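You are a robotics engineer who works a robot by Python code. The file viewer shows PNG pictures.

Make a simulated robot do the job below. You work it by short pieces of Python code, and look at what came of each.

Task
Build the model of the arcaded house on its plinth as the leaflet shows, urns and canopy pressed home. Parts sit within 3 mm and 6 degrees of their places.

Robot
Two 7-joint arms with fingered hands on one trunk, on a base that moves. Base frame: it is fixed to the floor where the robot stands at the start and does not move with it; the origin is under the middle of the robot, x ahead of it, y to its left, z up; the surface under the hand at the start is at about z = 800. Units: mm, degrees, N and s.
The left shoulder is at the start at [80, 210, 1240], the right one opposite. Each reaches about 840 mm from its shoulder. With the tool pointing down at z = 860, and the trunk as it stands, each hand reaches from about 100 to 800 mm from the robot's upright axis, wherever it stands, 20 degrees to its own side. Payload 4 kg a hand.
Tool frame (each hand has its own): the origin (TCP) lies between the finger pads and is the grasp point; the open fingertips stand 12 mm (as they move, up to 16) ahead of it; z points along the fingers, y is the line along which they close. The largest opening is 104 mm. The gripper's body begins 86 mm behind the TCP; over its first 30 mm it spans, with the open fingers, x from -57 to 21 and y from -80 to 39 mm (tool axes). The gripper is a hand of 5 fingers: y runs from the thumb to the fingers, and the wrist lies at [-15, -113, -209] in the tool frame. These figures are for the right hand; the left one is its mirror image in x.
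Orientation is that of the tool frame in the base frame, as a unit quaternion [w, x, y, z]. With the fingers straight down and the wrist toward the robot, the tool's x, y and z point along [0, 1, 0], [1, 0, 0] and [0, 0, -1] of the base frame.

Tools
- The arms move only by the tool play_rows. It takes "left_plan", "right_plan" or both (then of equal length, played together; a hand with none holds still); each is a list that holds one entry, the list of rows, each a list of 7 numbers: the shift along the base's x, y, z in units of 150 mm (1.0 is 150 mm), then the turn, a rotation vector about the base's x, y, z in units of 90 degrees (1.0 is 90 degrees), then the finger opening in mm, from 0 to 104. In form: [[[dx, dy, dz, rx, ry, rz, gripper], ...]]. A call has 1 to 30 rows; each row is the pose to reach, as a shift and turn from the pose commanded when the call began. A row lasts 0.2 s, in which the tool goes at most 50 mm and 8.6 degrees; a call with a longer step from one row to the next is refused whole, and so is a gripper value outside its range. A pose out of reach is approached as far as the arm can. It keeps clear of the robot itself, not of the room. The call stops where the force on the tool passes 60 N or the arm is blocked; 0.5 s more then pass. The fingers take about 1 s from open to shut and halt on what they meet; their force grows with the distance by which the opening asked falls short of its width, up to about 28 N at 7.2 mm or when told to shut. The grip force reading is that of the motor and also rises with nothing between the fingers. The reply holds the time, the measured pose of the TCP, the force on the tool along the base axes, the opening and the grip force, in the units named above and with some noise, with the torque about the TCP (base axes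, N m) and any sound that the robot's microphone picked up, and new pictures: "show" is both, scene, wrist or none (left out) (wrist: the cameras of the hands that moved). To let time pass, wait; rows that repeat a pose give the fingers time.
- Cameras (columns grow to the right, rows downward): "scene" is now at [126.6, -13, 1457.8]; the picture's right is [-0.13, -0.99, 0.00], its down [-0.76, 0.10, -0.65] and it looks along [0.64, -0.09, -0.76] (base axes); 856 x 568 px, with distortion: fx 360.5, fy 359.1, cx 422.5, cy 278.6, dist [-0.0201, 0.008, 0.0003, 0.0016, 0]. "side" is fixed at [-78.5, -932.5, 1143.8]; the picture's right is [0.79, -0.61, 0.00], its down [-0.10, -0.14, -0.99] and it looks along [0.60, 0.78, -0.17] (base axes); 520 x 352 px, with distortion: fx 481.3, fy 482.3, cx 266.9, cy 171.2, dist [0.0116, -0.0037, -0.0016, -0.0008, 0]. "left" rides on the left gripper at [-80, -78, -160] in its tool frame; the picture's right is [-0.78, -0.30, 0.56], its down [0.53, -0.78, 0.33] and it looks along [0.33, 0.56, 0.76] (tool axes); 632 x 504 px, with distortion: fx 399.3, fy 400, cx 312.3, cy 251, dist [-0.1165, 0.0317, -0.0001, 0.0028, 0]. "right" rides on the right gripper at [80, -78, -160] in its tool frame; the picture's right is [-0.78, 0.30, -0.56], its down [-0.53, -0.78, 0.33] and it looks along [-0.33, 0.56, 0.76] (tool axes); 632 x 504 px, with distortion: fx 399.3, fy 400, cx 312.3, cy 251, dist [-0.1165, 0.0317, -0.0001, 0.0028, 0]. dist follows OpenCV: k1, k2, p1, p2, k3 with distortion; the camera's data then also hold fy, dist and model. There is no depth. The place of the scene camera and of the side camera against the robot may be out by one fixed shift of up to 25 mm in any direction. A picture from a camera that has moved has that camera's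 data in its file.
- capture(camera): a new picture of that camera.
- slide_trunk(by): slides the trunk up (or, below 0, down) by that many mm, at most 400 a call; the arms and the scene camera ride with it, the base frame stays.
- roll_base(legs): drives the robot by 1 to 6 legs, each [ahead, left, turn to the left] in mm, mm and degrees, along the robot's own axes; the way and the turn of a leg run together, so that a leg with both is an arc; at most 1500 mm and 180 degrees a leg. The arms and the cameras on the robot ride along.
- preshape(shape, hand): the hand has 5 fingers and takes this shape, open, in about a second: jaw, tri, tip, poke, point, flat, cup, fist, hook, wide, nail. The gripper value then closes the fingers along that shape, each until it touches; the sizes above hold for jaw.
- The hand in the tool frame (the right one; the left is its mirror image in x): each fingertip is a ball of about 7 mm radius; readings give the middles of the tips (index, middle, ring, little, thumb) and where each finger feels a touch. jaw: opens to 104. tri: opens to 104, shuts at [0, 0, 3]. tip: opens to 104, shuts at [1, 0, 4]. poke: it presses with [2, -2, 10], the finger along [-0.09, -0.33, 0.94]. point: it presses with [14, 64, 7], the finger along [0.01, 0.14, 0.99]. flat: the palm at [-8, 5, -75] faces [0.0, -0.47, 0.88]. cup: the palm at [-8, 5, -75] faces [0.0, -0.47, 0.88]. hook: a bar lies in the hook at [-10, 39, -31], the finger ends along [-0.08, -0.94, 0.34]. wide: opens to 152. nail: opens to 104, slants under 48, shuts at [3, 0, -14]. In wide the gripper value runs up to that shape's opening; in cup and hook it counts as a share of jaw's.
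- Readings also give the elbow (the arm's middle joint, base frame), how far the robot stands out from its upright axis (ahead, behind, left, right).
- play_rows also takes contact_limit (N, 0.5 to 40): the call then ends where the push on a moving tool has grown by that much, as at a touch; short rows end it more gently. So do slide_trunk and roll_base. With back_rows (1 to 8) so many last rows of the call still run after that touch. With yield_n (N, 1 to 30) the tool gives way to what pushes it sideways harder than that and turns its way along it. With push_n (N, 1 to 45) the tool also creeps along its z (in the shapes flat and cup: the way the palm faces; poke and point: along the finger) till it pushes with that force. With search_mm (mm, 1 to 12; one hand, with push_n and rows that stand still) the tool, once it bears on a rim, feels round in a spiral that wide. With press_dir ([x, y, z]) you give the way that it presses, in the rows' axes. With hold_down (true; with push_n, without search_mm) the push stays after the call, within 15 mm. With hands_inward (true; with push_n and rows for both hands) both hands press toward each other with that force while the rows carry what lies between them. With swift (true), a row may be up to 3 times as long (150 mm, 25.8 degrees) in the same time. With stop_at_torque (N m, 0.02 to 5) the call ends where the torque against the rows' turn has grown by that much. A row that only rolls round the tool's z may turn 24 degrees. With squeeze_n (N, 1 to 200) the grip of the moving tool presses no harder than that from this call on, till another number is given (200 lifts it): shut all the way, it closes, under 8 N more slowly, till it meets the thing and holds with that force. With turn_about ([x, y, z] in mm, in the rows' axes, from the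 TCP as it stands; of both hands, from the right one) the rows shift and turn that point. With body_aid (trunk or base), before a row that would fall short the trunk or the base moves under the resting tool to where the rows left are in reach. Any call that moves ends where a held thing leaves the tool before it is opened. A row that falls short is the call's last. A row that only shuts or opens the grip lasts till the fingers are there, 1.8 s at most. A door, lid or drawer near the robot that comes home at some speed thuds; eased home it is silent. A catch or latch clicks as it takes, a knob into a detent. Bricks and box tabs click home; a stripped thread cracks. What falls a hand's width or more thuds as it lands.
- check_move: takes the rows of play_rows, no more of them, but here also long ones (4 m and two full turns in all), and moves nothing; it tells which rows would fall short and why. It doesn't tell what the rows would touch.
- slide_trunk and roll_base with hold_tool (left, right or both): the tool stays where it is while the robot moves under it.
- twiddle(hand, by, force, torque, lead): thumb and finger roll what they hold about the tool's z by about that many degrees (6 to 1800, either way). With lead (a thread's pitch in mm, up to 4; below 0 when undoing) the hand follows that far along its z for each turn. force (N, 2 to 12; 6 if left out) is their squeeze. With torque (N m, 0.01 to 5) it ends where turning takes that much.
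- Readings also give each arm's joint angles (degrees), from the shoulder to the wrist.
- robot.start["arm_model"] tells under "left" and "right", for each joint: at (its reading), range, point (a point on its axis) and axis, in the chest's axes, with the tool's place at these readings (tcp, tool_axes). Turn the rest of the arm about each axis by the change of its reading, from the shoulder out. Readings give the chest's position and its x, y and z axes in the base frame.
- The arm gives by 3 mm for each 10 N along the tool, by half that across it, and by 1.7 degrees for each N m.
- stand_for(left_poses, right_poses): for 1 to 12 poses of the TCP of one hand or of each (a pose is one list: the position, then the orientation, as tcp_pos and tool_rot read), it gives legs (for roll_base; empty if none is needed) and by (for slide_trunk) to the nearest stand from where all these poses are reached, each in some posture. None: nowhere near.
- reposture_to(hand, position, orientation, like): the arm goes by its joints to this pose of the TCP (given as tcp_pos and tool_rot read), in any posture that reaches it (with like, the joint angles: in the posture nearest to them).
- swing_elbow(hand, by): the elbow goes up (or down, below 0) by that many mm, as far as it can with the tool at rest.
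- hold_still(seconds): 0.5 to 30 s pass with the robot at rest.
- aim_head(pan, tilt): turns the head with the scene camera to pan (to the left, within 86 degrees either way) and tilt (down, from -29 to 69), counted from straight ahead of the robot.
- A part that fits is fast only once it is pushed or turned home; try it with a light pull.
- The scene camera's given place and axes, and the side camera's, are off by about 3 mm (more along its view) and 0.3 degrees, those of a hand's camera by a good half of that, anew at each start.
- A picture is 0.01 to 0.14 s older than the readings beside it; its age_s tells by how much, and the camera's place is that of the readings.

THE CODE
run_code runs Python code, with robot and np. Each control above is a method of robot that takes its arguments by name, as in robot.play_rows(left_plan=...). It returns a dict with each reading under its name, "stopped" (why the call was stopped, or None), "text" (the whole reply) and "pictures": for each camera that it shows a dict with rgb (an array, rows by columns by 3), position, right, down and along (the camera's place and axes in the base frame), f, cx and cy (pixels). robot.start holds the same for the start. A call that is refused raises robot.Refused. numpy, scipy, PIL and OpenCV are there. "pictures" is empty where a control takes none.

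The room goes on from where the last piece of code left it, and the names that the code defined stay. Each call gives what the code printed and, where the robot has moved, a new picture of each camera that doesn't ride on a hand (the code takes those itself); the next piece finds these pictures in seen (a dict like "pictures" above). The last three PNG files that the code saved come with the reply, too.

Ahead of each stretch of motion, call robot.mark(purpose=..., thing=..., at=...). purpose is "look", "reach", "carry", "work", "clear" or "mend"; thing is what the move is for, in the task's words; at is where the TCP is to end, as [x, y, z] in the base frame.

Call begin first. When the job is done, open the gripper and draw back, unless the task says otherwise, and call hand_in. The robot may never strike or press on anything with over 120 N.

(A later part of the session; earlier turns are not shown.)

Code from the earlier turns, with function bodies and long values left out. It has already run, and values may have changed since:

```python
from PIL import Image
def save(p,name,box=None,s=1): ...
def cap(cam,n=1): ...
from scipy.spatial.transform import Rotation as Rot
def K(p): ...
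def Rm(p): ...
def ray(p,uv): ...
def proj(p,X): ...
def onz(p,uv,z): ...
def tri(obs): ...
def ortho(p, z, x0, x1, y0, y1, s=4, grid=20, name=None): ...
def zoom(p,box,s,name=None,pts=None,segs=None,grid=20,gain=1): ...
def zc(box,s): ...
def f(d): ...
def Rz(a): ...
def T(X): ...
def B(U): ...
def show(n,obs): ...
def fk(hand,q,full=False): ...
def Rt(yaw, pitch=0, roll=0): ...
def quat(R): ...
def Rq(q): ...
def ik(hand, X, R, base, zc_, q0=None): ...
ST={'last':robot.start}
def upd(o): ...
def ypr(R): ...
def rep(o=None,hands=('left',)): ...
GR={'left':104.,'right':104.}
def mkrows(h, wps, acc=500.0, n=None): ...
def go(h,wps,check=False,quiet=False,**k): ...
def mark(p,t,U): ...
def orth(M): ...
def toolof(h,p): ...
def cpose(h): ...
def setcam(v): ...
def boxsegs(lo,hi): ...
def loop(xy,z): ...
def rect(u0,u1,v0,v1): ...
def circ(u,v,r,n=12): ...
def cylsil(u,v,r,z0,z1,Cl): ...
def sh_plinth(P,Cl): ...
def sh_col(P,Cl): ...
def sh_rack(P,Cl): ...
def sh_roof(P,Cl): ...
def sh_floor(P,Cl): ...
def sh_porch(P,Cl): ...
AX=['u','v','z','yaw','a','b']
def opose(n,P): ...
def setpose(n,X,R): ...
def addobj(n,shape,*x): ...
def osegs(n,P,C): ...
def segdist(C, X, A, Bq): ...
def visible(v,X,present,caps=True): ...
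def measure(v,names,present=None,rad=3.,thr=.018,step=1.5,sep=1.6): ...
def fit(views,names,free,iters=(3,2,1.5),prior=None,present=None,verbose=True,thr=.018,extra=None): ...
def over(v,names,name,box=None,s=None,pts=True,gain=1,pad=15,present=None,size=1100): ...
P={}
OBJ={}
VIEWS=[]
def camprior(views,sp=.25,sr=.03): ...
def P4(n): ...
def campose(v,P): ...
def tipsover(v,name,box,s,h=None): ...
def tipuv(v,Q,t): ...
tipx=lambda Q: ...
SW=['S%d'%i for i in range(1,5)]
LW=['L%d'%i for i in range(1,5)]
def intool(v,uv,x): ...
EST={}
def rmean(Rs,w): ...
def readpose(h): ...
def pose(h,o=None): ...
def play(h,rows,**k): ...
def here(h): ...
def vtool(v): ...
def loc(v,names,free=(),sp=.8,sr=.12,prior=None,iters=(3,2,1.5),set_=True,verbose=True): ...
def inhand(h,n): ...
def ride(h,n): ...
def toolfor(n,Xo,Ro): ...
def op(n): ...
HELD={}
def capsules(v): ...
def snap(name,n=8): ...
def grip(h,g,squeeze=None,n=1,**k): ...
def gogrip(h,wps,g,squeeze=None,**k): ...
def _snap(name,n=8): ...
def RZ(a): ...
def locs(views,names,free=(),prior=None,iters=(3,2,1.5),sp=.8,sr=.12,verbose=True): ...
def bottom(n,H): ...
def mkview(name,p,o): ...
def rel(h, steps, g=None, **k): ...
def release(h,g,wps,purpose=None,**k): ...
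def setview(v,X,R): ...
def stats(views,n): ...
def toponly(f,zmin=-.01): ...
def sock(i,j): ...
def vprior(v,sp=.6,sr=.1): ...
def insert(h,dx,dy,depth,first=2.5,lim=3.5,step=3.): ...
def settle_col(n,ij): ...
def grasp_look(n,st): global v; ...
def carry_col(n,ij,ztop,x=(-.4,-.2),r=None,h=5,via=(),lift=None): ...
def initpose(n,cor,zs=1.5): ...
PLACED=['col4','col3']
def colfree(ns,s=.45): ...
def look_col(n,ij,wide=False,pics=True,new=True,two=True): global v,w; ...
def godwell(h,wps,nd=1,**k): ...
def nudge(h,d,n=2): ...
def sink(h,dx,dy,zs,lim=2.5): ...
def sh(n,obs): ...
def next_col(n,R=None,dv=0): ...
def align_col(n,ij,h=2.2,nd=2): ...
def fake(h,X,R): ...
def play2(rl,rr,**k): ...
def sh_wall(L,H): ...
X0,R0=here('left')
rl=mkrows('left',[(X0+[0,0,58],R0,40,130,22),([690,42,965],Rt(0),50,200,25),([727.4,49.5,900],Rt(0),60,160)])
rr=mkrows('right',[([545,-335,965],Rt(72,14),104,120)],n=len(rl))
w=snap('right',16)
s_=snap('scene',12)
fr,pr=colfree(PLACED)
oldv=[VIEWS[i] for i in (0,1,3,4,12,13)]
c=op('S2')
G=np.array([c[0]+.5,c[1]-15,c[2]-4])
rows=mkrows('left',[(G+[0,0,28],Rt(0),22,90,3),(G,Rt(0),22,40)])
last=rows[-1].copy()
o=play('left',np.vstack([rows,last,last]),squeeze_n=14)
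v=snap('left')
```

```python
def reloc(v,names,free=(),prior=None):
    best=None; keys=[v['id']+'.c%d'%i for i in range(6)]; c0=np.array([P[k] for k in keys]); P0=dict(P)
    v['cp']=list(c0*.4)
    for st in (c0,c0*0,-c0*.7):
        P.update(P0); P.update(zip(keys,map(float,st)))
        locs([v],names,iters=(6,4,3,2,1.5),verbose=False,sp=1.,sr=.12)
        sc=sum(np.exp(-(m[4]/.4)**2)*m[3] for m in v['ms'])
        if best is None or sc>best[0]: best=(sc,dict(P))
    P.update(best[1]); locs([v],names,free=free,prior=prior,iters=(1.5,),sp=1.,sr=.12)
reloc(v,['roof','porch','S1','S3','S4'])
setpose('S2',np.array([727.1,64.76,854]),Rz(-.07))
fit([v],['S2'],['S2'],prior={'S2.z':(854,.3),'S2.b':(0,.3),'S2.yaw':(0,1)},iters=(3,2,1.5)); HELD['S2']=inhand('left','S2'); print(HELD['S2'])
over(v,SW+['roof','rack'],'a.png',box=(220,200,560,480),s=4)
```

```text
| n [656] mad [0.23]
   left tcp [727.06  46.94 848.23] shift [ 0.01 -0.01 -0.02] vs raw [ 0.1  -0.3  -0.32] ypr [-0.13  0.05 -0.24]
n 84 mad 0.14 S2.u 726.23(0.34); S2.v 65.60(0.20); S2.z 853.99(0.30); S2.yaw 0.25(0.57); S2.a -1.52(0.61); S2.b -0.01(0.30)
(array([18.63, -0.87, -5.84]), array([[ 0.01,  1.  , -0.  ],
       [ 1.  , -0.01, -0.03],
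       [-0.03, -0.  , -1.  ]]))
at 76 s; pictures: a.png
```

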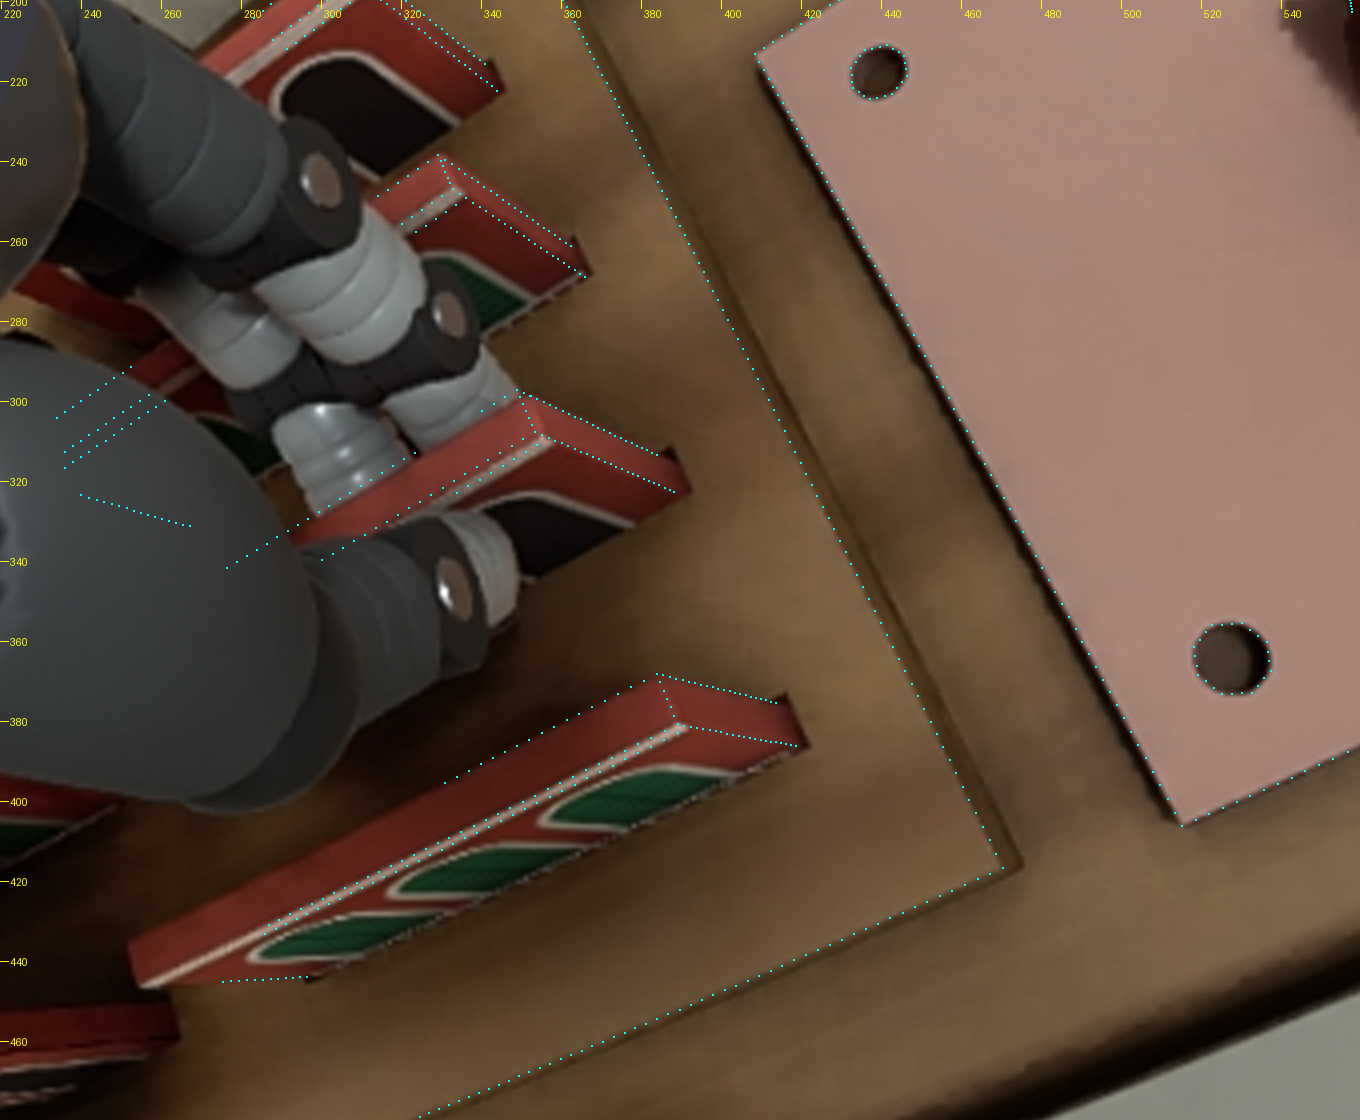

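```python
mark('mend','short ground floor wall',[727.2,51.5,849.5])
d=B([.1,4.5,1.0])/150
o=play('left',[[0,0,0,0,0,0,13],[*(d*.5),0,0,0,13],[*d,0,0,0,13],[*d,0,0,0,0]],squeeze_n=14); rep(o); print(o['left_fingertips'])
v=snap('left'); reloc(v,['roof','porch','S1','S3','S4'])
setpose('S2',np.array([727.1,64.76,854]),Rz(-.07))
fit([v],['S2'],['S2'],prior={'S2.z':(854,.3),'S2.b':(0,.3),'S2.yaw':(0,1)},iters=(3,2,1.5)); HELD['S2']=inhand('left','S2'); print(HELD['S2'])
over(v,SW+['roof','rack'],'a.png',box=(260,240,460,400),s=5)
```

```text
left t 78.9 uvz [727.9  50.6 850.5] ypr [-0.1 -0.1 -0.1] F [-0.2 -0.1 -0.7] M [-0.05, 0.02, 0.01] gap 1.0 gf 14.5 stop None
    left joints allow a turn about the tool's z of: [140.0, -120.0] / left_touch: [[-8.3, 2.9, 3.9], [9.6, 2.4, 4.0], -, -, [-0.4, -3.6, 2.6]]
[[-8.7, 7.9, 3.7], [9.2, 7.9, 3.5], [25.8, -7.4, -58.1], [36.1, -8.0, -62.8], [-0.3, -8.8, 3.5]]
 | n [694] mad [0.19]
   left tcp [728.7   50.59 850.28] shift [-0.  0.  0.] vs raw [ 0.79 -0.73  0.13] ypr [-0.13  0.04 -0.21]
n 93 mad 0.26 S2.u 728.09(0.29); S2.v 64.39(0.18); S2.z 853.99(0.30); S2.yaw -0.01(0.49); S2.a 0.87(0.70); S2.b 0.02(0.29)
(array([13.79, -0.64, -3.77]), array([[ 0.  ,  1.  , -0.  ],
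       [ 1.  , -0.  ,  0.02],
       [ 0.02, -0.  , -1.  ]]))
at 79 s; pictures: scene, side, a.png
```

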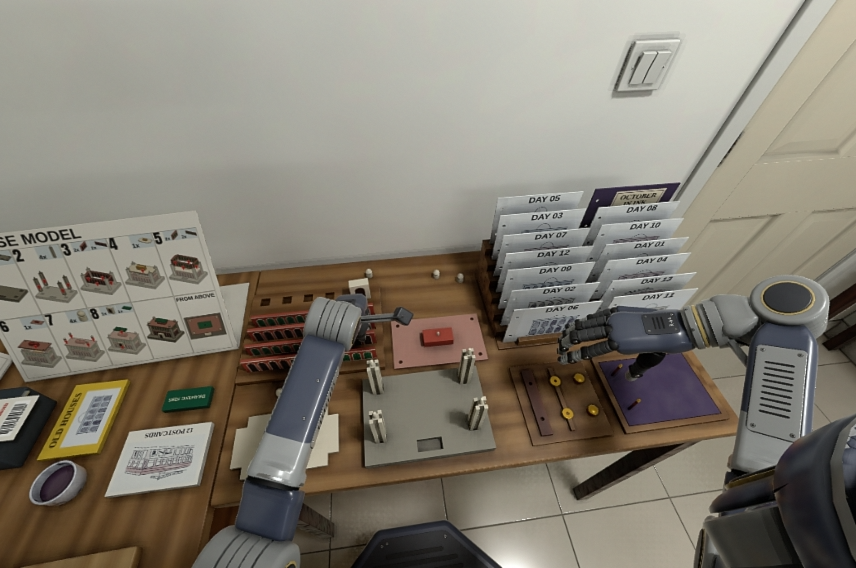

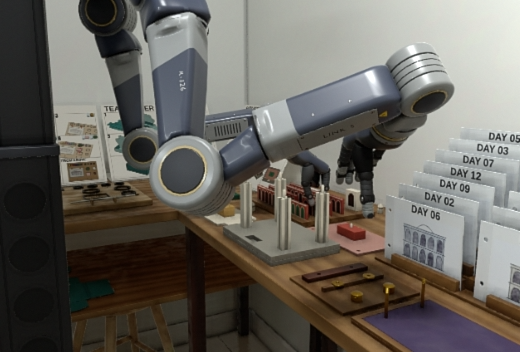

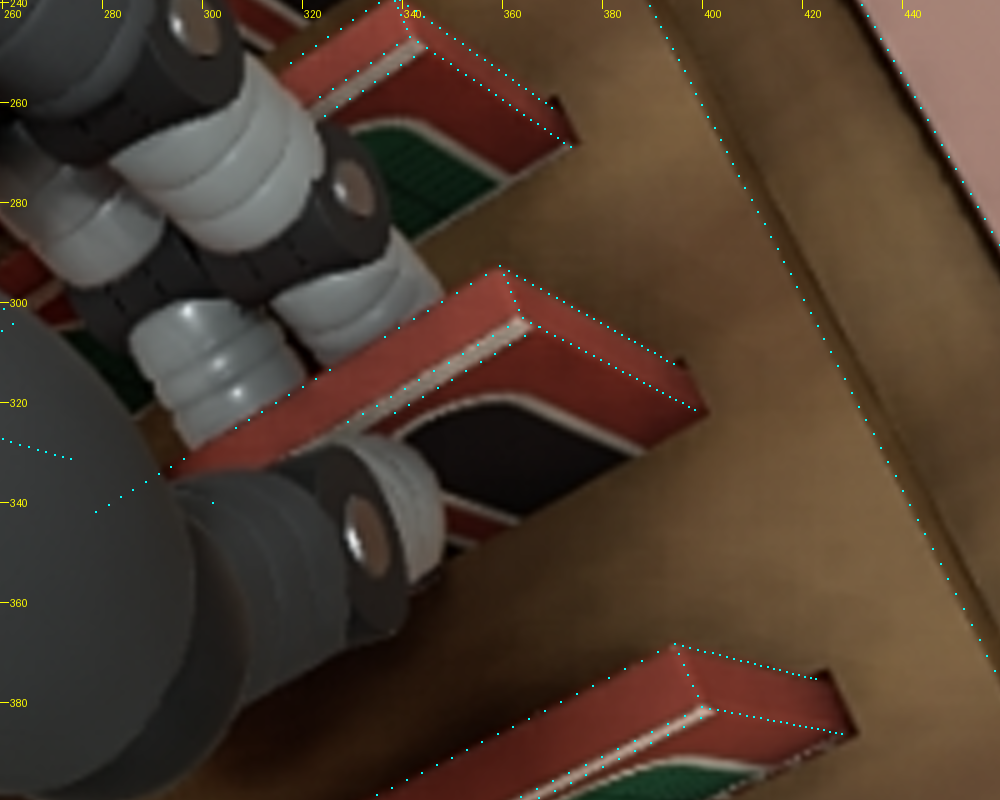

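```python
SIDE={'R':('col3','col4',-90),'Lf':('col2','col1',-90),'far':('col4','col1',0),'near':('col3','col2',0)}
WH=lambda n:P['wH1'] if n in('S2','S4','L1','L3') else P['wH2']
WLn=lambda n:P['wS'] if n[0]=='S' else P['wL']
def slot(side):
    a,b,_=SIDE[side]; A,Bq=op(a)[:3],op(b)[:3]; d=Bq-A; return (A+Bq)/2,np.degrees(np.arctan2(d[1],d[0]))-90
def wallpose(n,side,h):
    # h: bottom edge over the column tops
    c,yw=slot(side); return c+[0,0,h+WH(n)],Rz(yw)
def wallerr(n,side):
    X,R=opose(n,P); c,yw=slot(side); out=[]
    for s,cn in ((-1,SIDE[side][0]),(1,SIDE[side][1])):
        E=X+R@[0,s*WLn(n)/2,-WH(n)]; D=Rz(yw).T@(E-op(cn)[:3]); out.append([D[0],D[1]+s*(P['cc']+1.0),D[2]])
    print('ends (across, along, height): -x',np.array(out[0]),' +x',np.array(out[1]),'yaw %.2f lean %.2f roll %.2f'%(P[n+'.yaw']-yw,P[n+'.a'],P[n+'.b']))
    return np.array(out)
def carry_wall(n,side,h=23,check=False,zc=1012):
    X0,R0=here('left'); Xt,Rt_=toolfor(n,*wallpose(n,side,h))
    if not check: mark('carry','wall',Xt-[0,0,h+(102 if WH(n)>48 else 47)])
    Rmid=rmean([R0,Rt_],[3,1])
    wp=[(X0+[0,0,14],R0,0,40,4),(X0+[0,0,62],R0,0,150,15),([X0[0]-10,X0[1]-8,zc-10],Rmid,0,200,40),([Xt[0],Xt[1],Xt[2]+26],Rt_,0,205,16),(Xt,Rt_,0,45)]
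    if check: return go('left',wp,check=True)
    o=godwell('left',wp,nd=1); print(ST['dev'],o['left_joint angles']); ride('left',n)
carry_wall('S2','R',check=True)
```

```text
19 every row is in reach
left fingertips at the last pose, as now bent (base frame): [[514.0, -243.0, 986.0], [532.0, -246.0, 986.0], [551.0, -233.0, 1048.0], [562.0, -234.0, 1053.0], [526.0, -228.0, 987.0]]
at 79 s; pictures: scene, side
```

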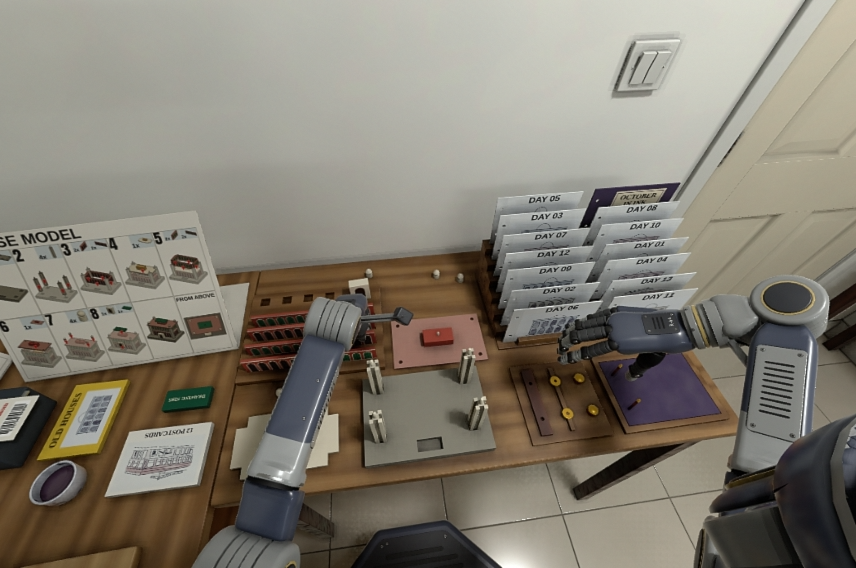

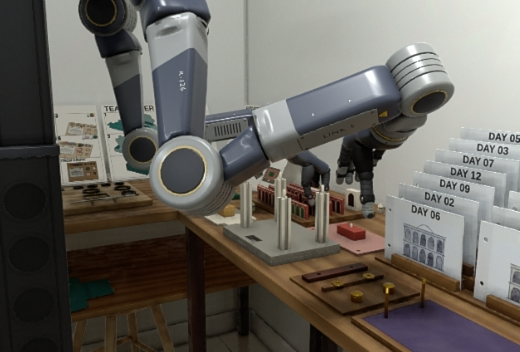

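```python
X0,R0=here('left'); Xt,Rt_=toolfor('S2',*wallpose('S2','R',23))
chk=robot.check_move(left_plan=[mkrows('left',[(X0+[0,0,150],R0,0),(Xt,Rt_,0)]).tolist()]); print(chk['text'][:200])
if 'every row is in reach' in chk['text']:
    carry_wall('S2','R')
    v=snap('left'); w=snap('right'); fr,pr=colfree(PLACED)
    locs([v,w],['plinth','roof','floor']+PLACED,iters=(5,4,3,2,1.5),sp=1.,sr=.12); ride('left','S2')
    over(v,['S2','plinth']+PLACED,'a.png',box=(200,100,632,504),s=3); over(w,['S2']+PLACED,'b.png',box=(200,10,380,200),s=6)
```

```text
every row is in reach
left fingertips at the last pose, as now bent (base frame): [[514.0, -243.0, 986.0], [532.0, -246.0, 986.0], [551.0, -233.0, 1048.0], [562.0, -234.0, 1053.0], [526.0, -228.0, 987
left t 83.2 uvz [ 557.4 -145.6  989.1] ypr [-90.1   0.9  -0.2] F [-0.5  0.   0. ] M [0.01, -0.02, -0.01] gap 0.9 gf 13.9 stop None
    left joints allow a turn about the tool's z of: [150.0, -230.0] / left_touch: [[-8.1, 3.2, 4.5], [8.9, 3.1, 2.8], -, -, [-0.3, -2.6, 2.9]]
[-0.88 -0.47 -0.9 ] [-35.8, 29.2, -3.1, 94.1, 30.6, -96.3, -40.7]
 | n [949, 1373] mad [0.23, 0.14]
   left tcp [ 556.55 -144.11  990.35] shift [-0.8   1.52  0.04] vs raw [-0.36  1.76  0.49] ypr [-90.04   0.91  -0.13]
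   right tcp [ 545.68 -335.31  965.02] shift [0.21 0.   0.17] vs raw [-0.36 -0.5  -0.07] ypr [72.08 13.97 -0.17]
at 83 s; pictures: scene, side, a.png, b.png
```

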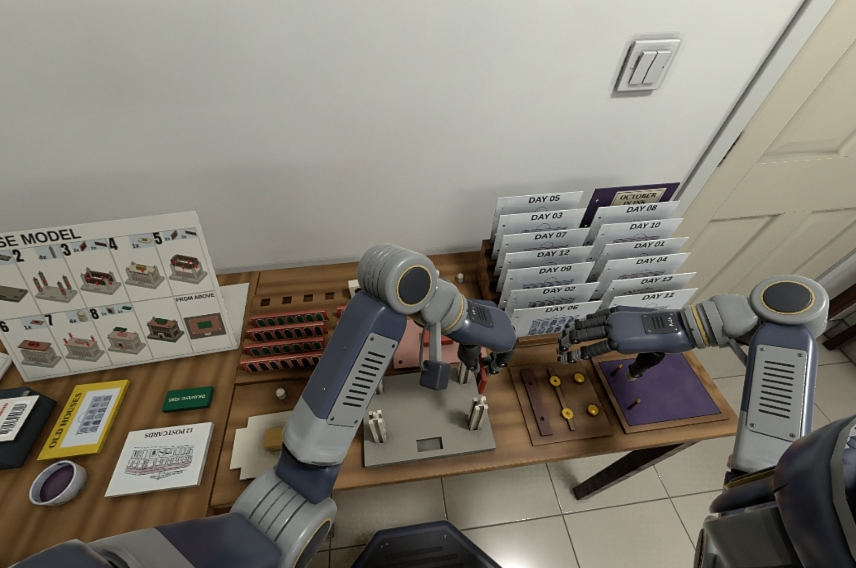

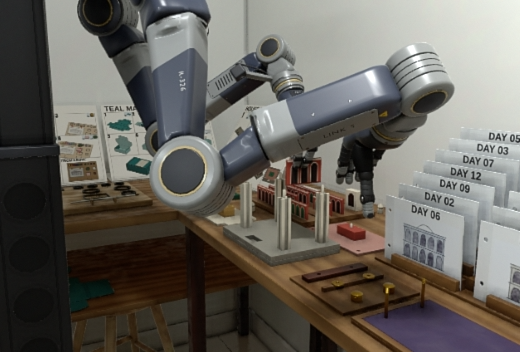

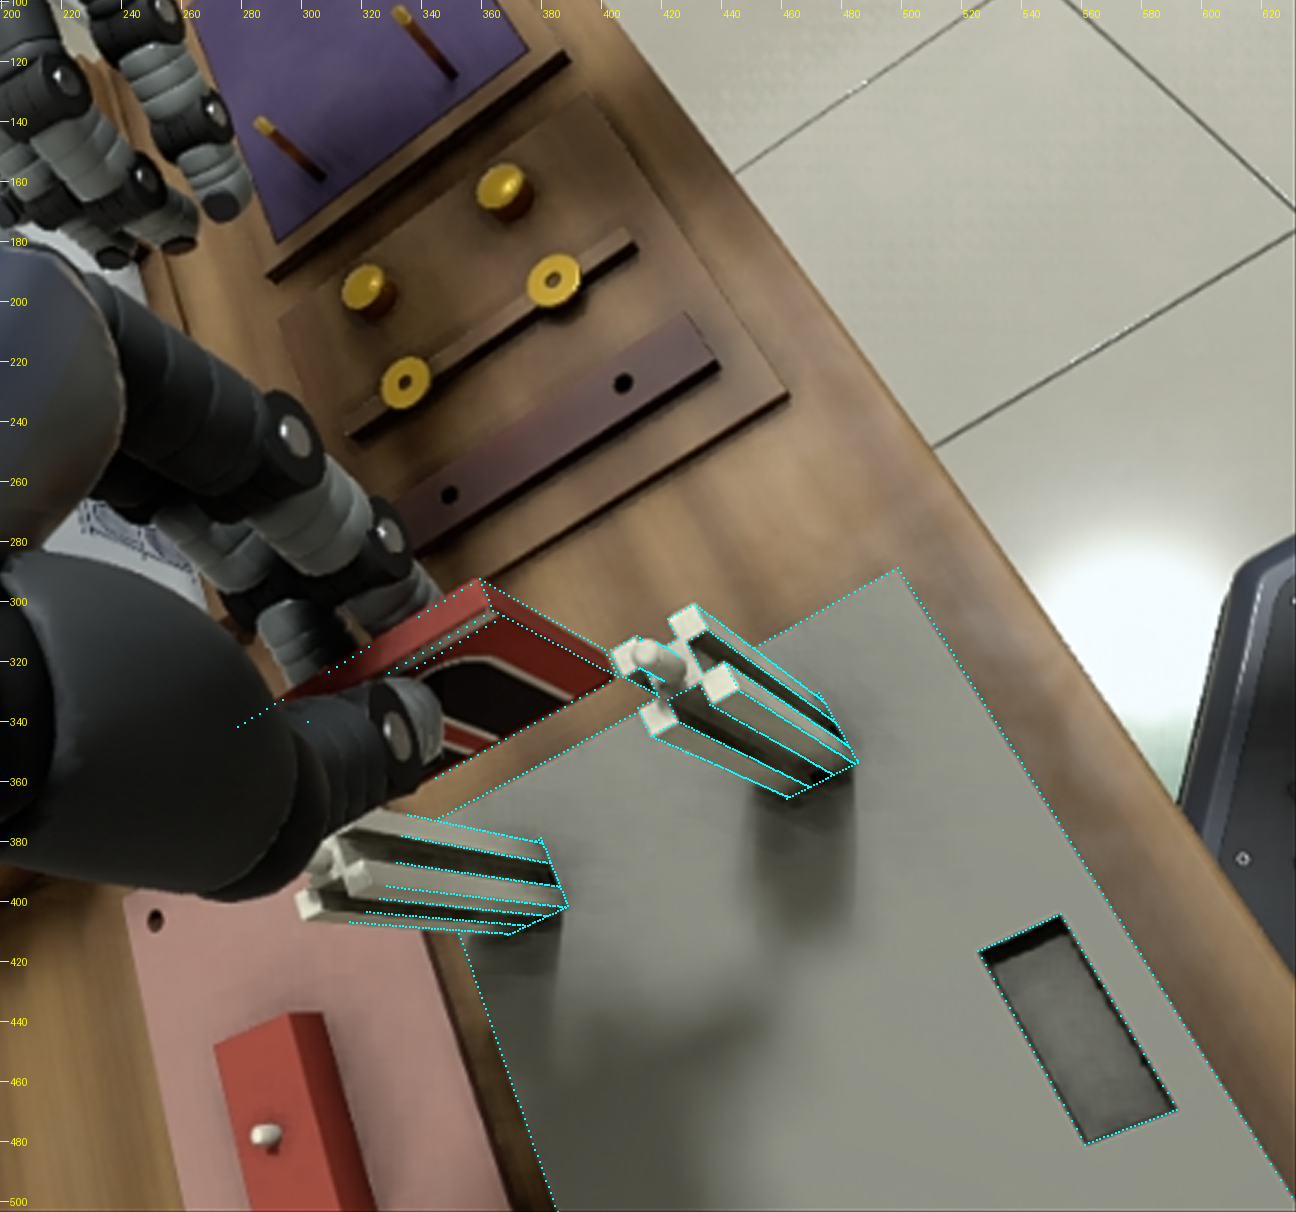

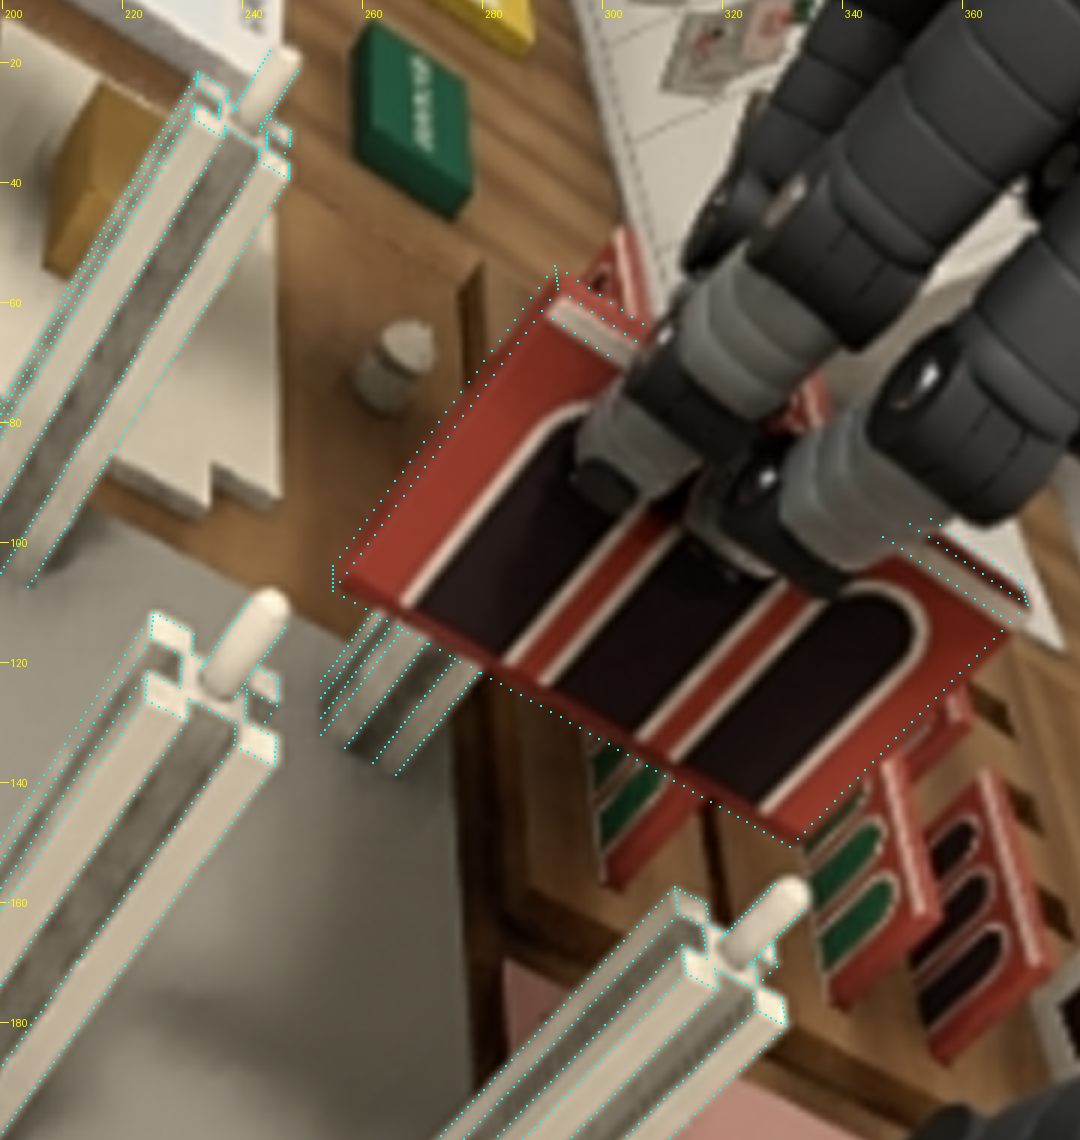

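```python
s_=snap('scene',12); locs([s_],['plinth','roof','rack']+PLACED,iters=(3,2,1.5),verbose=False)
fit([v,w],['S2'],['S2','wH1'],iters=(3,2.5,2,1.5),verbose=False)
locs([v,w,s_],['plinth','roof','S2']+PLACED,free=['S2','wH1','wt','wS']+fr,prior=pr,iters=(1.5,1.2),sp=1.,sr=.12); stats([v,w,s_],'S2')
e=wallerr('S2','R'); print(inhand('left','S2')[0])
over(v,['S2','plinth']+PLACED,'a.png',box=(290,280,450,410),s=7); over(w,['S2']+PLACED,'b.png',box=(215,45,380,190),s=7); over(s_,['S2']+PLACED,'c.png',box=(455,340,520,435),s=10)
```

```text
S2.u 570.47(0.21); S2.v -144.93(0.23); S2.z 994.06(0.16); S2.yaw -91.09(0.26); S2.a 1.55(0.17); S2.b 0.15(0.14); wH1 49.21(0.17); wt 5.49(0.14); wS 78.21(0.27); col4.u 616.39(0.12); col4.v -144.46(0.11); col4.yaw 0.27(0.35); col3.u 526.45(0.09); col3.v -144.98(0.12); col3.yaw -0.19(0.25); col2.u 526.03(0.18); col2.v 24.89(0.39); col2.yaw -0.16(0.80); col1.u 615.66(0.23); col1.v 25.12(0.42); col1.yaw -0.30(0.82) | n [1052, 1424, 266] mad [0.19, 0.14, 0.13]
   left tcp [ 556.29 -144.29  990.43] shift [-0.26 -0.18  0.08] vs raw [-0.62  1.58  0.57] ypr [-90.04   0.86  -0.08]
   right tcp [ 545.64 -335.29  964.85] shift [-0.04  0.02 -0.17] vs raw [-0.4  -0.48 -0.24] ypr [72.1  14.   -0.18]
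    left 129 mad 0.25
    right 204 mad 0.14
    scene 48 mad 0.19
ends (across, along, height): -x [-2.09 -0.92 23.42]  +x [-0.15 -0.68 23.39] yaw -1.42 lean 1.55 roll 0.15
[14.17  0.69 -3.64]
at 83 s; pictures: a.png, b.png, c.png
```

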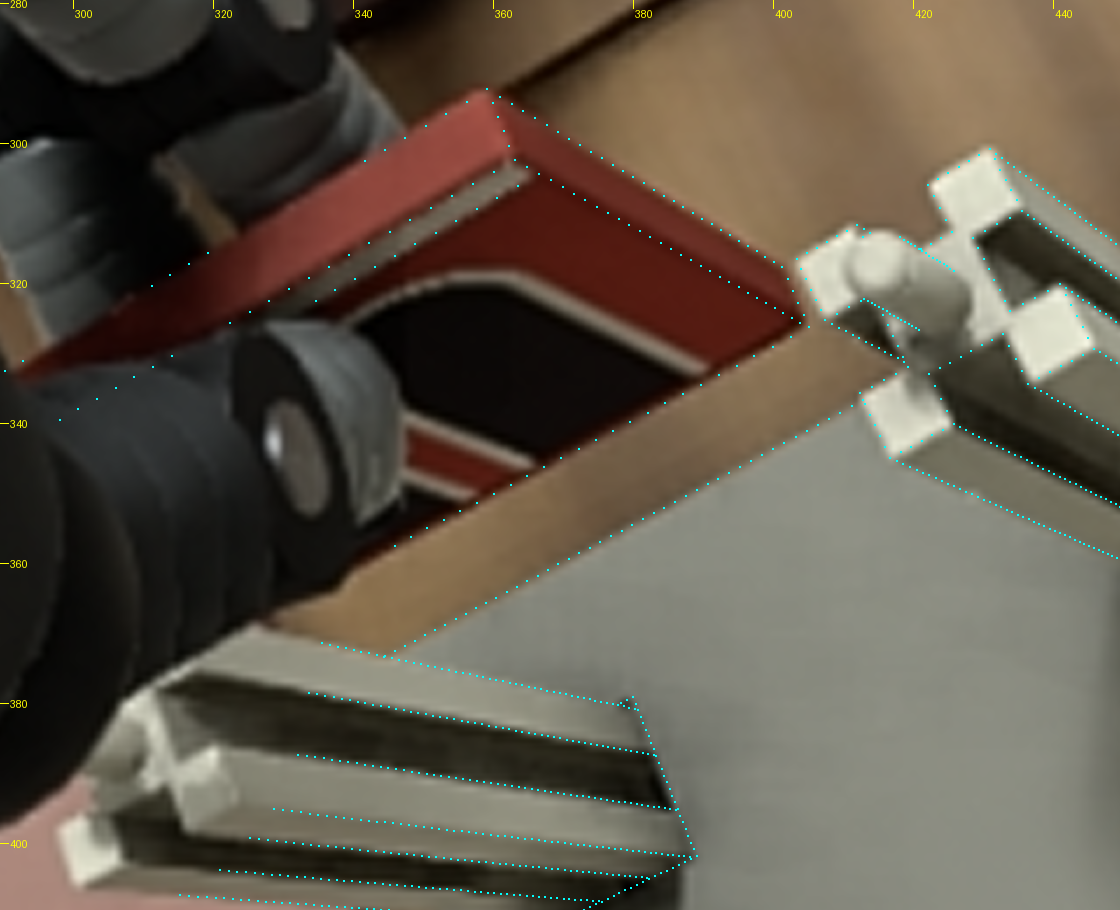

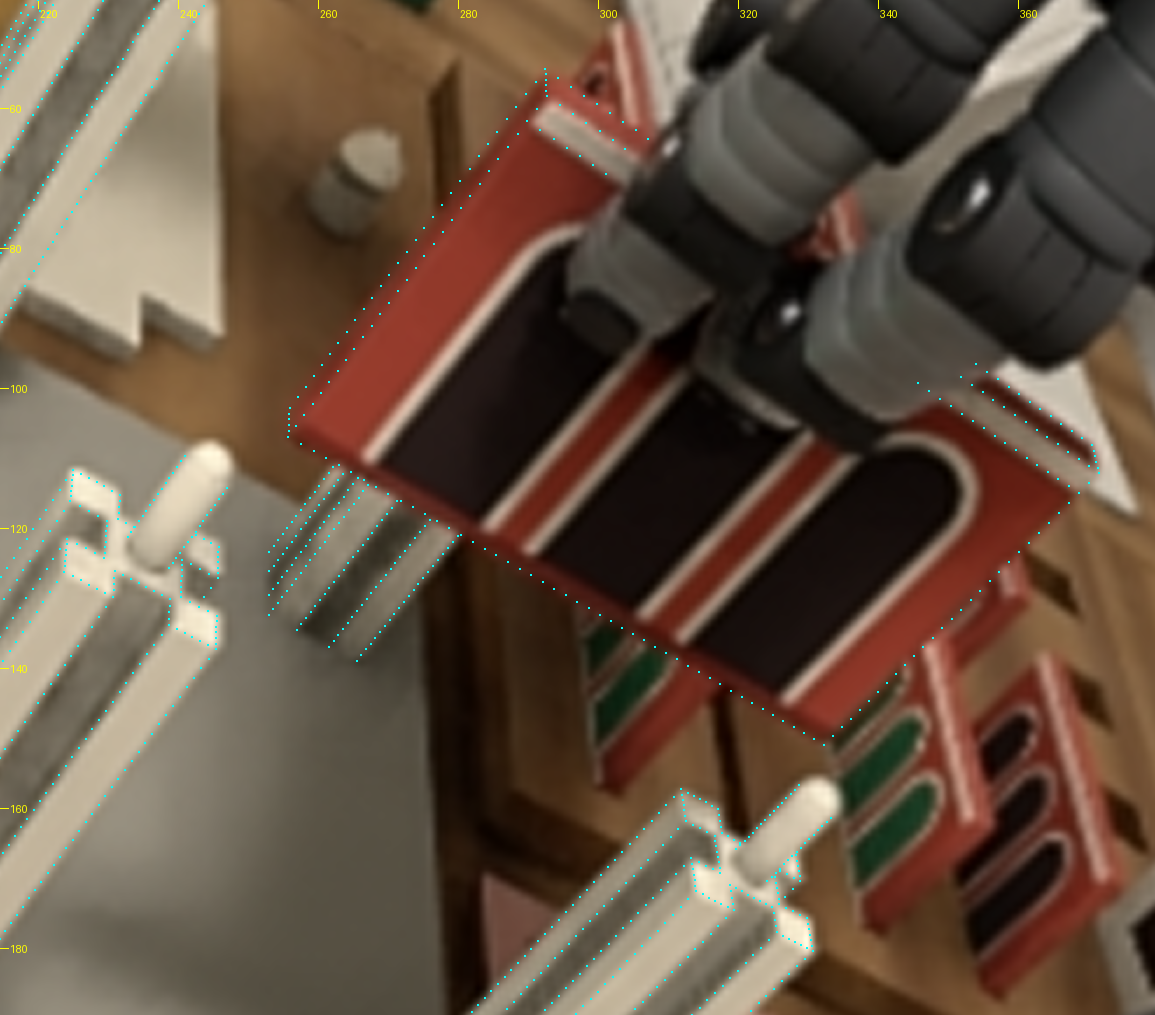

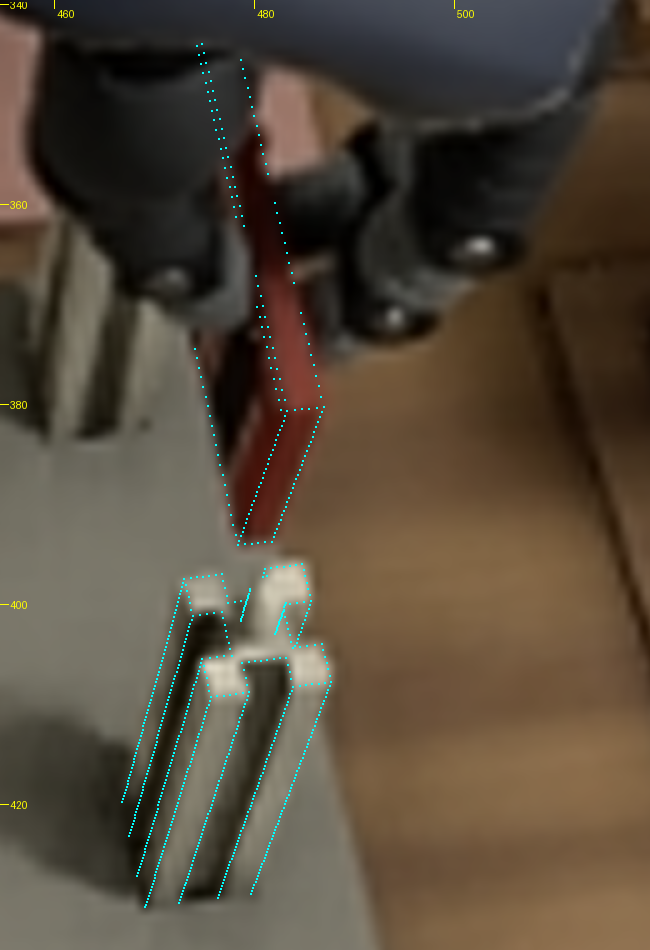

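```python
P.update(wt=5.6,wS=78,wH1=49.4)
HELD['S2']=inhand('left','S2')
def align_wall(n,side,h=2.2,nd=2,sp=30):
    Xt,Rt_=toolfor(n,*wallpose(n,side,h)); X0,R0=here('left'); wp=[(Xt,Rt_,0,sp)]
    if X0[2]-Xt[2]>12: wp=[(Xt+[0,0,(X0[2]-Xt[2])*.65],Rt_,0,sp,3)]+wp
    godwell('left',wp,nd=nd); ride('left',n); print('target',Xt,ypr(Rt_))
def look_wall(n,side,first=False,scene=True,pics=True,new=True,ex=()):
    global v,w,s_
    if new: v=snap('left'); w=snap('right'); s_=snap('scene',10)
    vv=[v,w]+([s_] if scene else []); st=['plinth','roof']+list(ex)+PLACED; fr,pr=colfree(PLACED)
    for k in fr: pr[k]=(P[k],.15 if k[-1]!='w' else .4)
    locs(vv,st,iters=(5,4,3,2,1.5) if first else (3,2,1.5),sp=1.,sr=.12,verbose=False); ride('left',n)
    ph={n+'.'+k:(None,s) for k,s in zip(AX,(2,2,1,3,3,3) if first else (.5,.5,.4,.5,.5,.5))}
    fit(vv,[n],[n],iters=(4,3,2.5,2,1.5) if first else (2,1.5),verbose=False,prior=ph)
    pr.update({k:(P[k],s*2) for k,(m,s) in ph.items()})
    locs(vv,st+[n],free=[n]+fr,prior=pr,iters=(1.5,1.2),sp=1.,sr=.12); stats(vv,n)
    HELD[n]=inhand('left',n); e=wallerr(n,side); print('inhand',HELD[n][0])
    if pics:
        cs=list(SIDE[side][:2]); I1=over(v,[n]+cs,None,box=(290,250,500,420),s=4.5); I2=over(w,[n]+cs,None,box=(205,0,385,200),s=4.5)
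        I=Image.new('RGB',(I1.width+I2.width,max(I1.height,I2.height))); I.paste(I1,(0,0)); I.paste(I2,(I1.width,0)); I.save('a.png')
    return e
align_wall('S2','R'); e=look_wall('S2','R')
```

```text
left t 84.7 uvz [ 559.  -147.   969.2] ypr [-88.8   2.   -0.5] F [-0.1 -0.4  0.4] M [0.01, -0.01, -0.02] gap 0.9 gf 14.6 stop None
    left joints allow a turn about the tool's z of: [160.0, -230.0] / left_mean force: [-0.07, 0.13, 0.6] / left_touch: [[-7.6, 3.2, 4.2], [8.9, 3.0, 3.6], -, -, [-0.3, -3.6, 3.3]]
target [ 557.22 -144.52  969.46] [-88.61   2.41  -0.25]
S2.u 571.97(0.13); S2.v -144.82(0.17); S2.z 973.89(0.15); S2.yaw -90.06(0.22); S2.a 0.34(0.17); S2.b -0.01(0.15); col4.u 616.37(0.09); col4.v -144.43(0.08); col4.yaw 0.25(0.27); col3.u 526.41(0.07); col3.v -144.90(0.10); col3.yaw -0.15(0.21); col2.u 526.00(0.10); col2.v 24.88(0.15); col2.yaw -0.19(0.37); col1.u 615.60(0.13); col1.v 25.15(0.15); col1.yaw -0.31(0.39) | n [1022, 1318, 259] mad [0.19, 0.14, 0.12]
   left tcp [ 557.82 -144.4   970.24] shift [-0.03  0.06 -0.02] vs raw [-0.6   1.53  0.85] ypr [-88.78   2.11  -0.33]
   right tcp [ 545.6  -335.23  964.88] shift [-0.05  0.03 -0.04] vs raw [-0.45 -0.45 -0.3 ] ypr [72.1  14.   -0.19]
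    left 126 mad 0.26
    right 174 mad 0.19
    scene 46 mad 0.19
ends (across, along, height): -x [-0.38  0.55  3.15]  +x [0.11 0.6  2.9 ] yaw -0.36 lean 0.34 roll -0.01
inhand [14.12  0.86 -3.7 ]
at 85 s; pictures: scene, side, a.png
```

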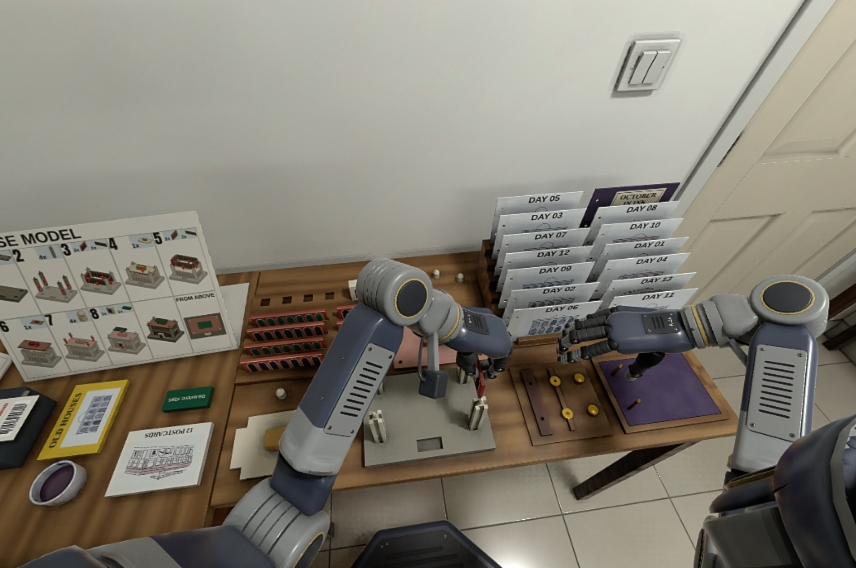

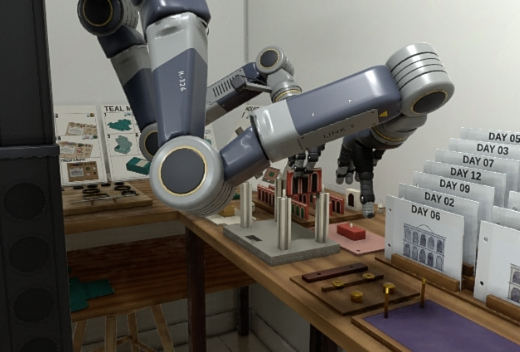

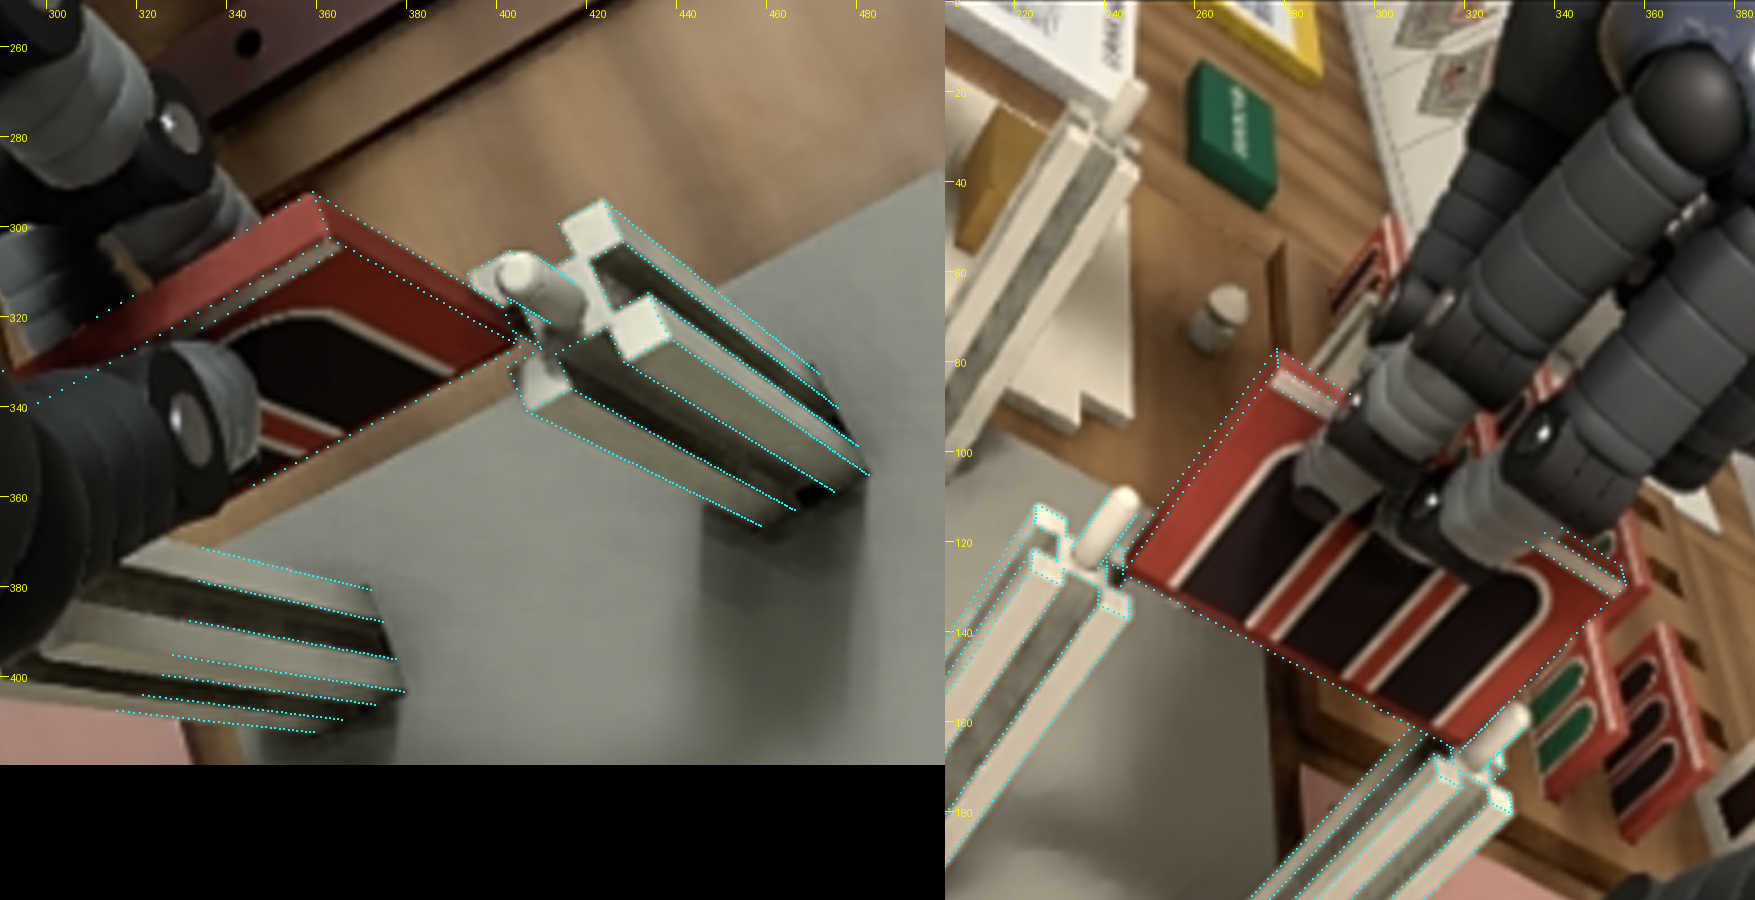

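```python
o=sink('left',-.35,-.05,[.6,1.6,2.8,4.2,6,8.5],lim=2); ride('left','S2'); e=look_wall('S2','R')
```

```text
left t 86.4 uvz [ 558.7 -145.3  963.9] ypr [-88.8   2.   -0.5] F [-0.2 -0.1  0.3] M [-0.01, -0.01, 0.0] gap 0.9 gf 14.3 stop None
    left joints allow a turn about the tool's z of: [150.0, -230.0] / left_touch: [[-7.2, 3.0, 4.1], [8.4, 3.0, 2.6], -, -, [-0.2, -2.9, 2.9]]
S2.u 571.09(0.13); S2.v -144.93(0.17); S2.z 966.76(0.14); S2.yaw -90.00(0.22); S2.a 0.36(0.18); S2.b -0.07(0.16); col4.u 616.35(0.09); col4.v -144.47(0.09); col4.yaw 0.26(0.28); col3.u 526.41(0.07); col3.v -144.90(0.10); col3.yaw -0.11(0.21); col2.u 525.98(0.10); col2.v 24.87(0.15); col2.yaw -0.20(0.37); col1.u 615.56(0.12); col1.v 25.16(0.15); col1.yaw -0.30(0.39) | n [983, 1299, 249] mad [0.19, 0.14, 0.12]
   left tcp [ 556.93 -144.64  963.02] shift [ 0.01 -0.01 -0.01] vs raw [-1.71  1.3   0.25] ypr [-88.8    2.09  -0.34]
   right tcp [ 545.54 -335.3   965.01] shift [-0.   -0.04  0.02] vs raw [-0.5  -0.53 -0.17] ypr [72.1  13.99 -0.18]
    left 111 mad 0.19
    right 169 mad 0.18
    scene 33 mad 0.19
ends (across, along, height): -x [-0.25 -0.38 -3.93]  +x [ 0.12 -0.33 -4.26] yaw -0.28 lean 0.36 roll -0.07
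inhand [14.13  0.73 -3.8 ]
at 86 s; pictures: scene, side, a.png
```

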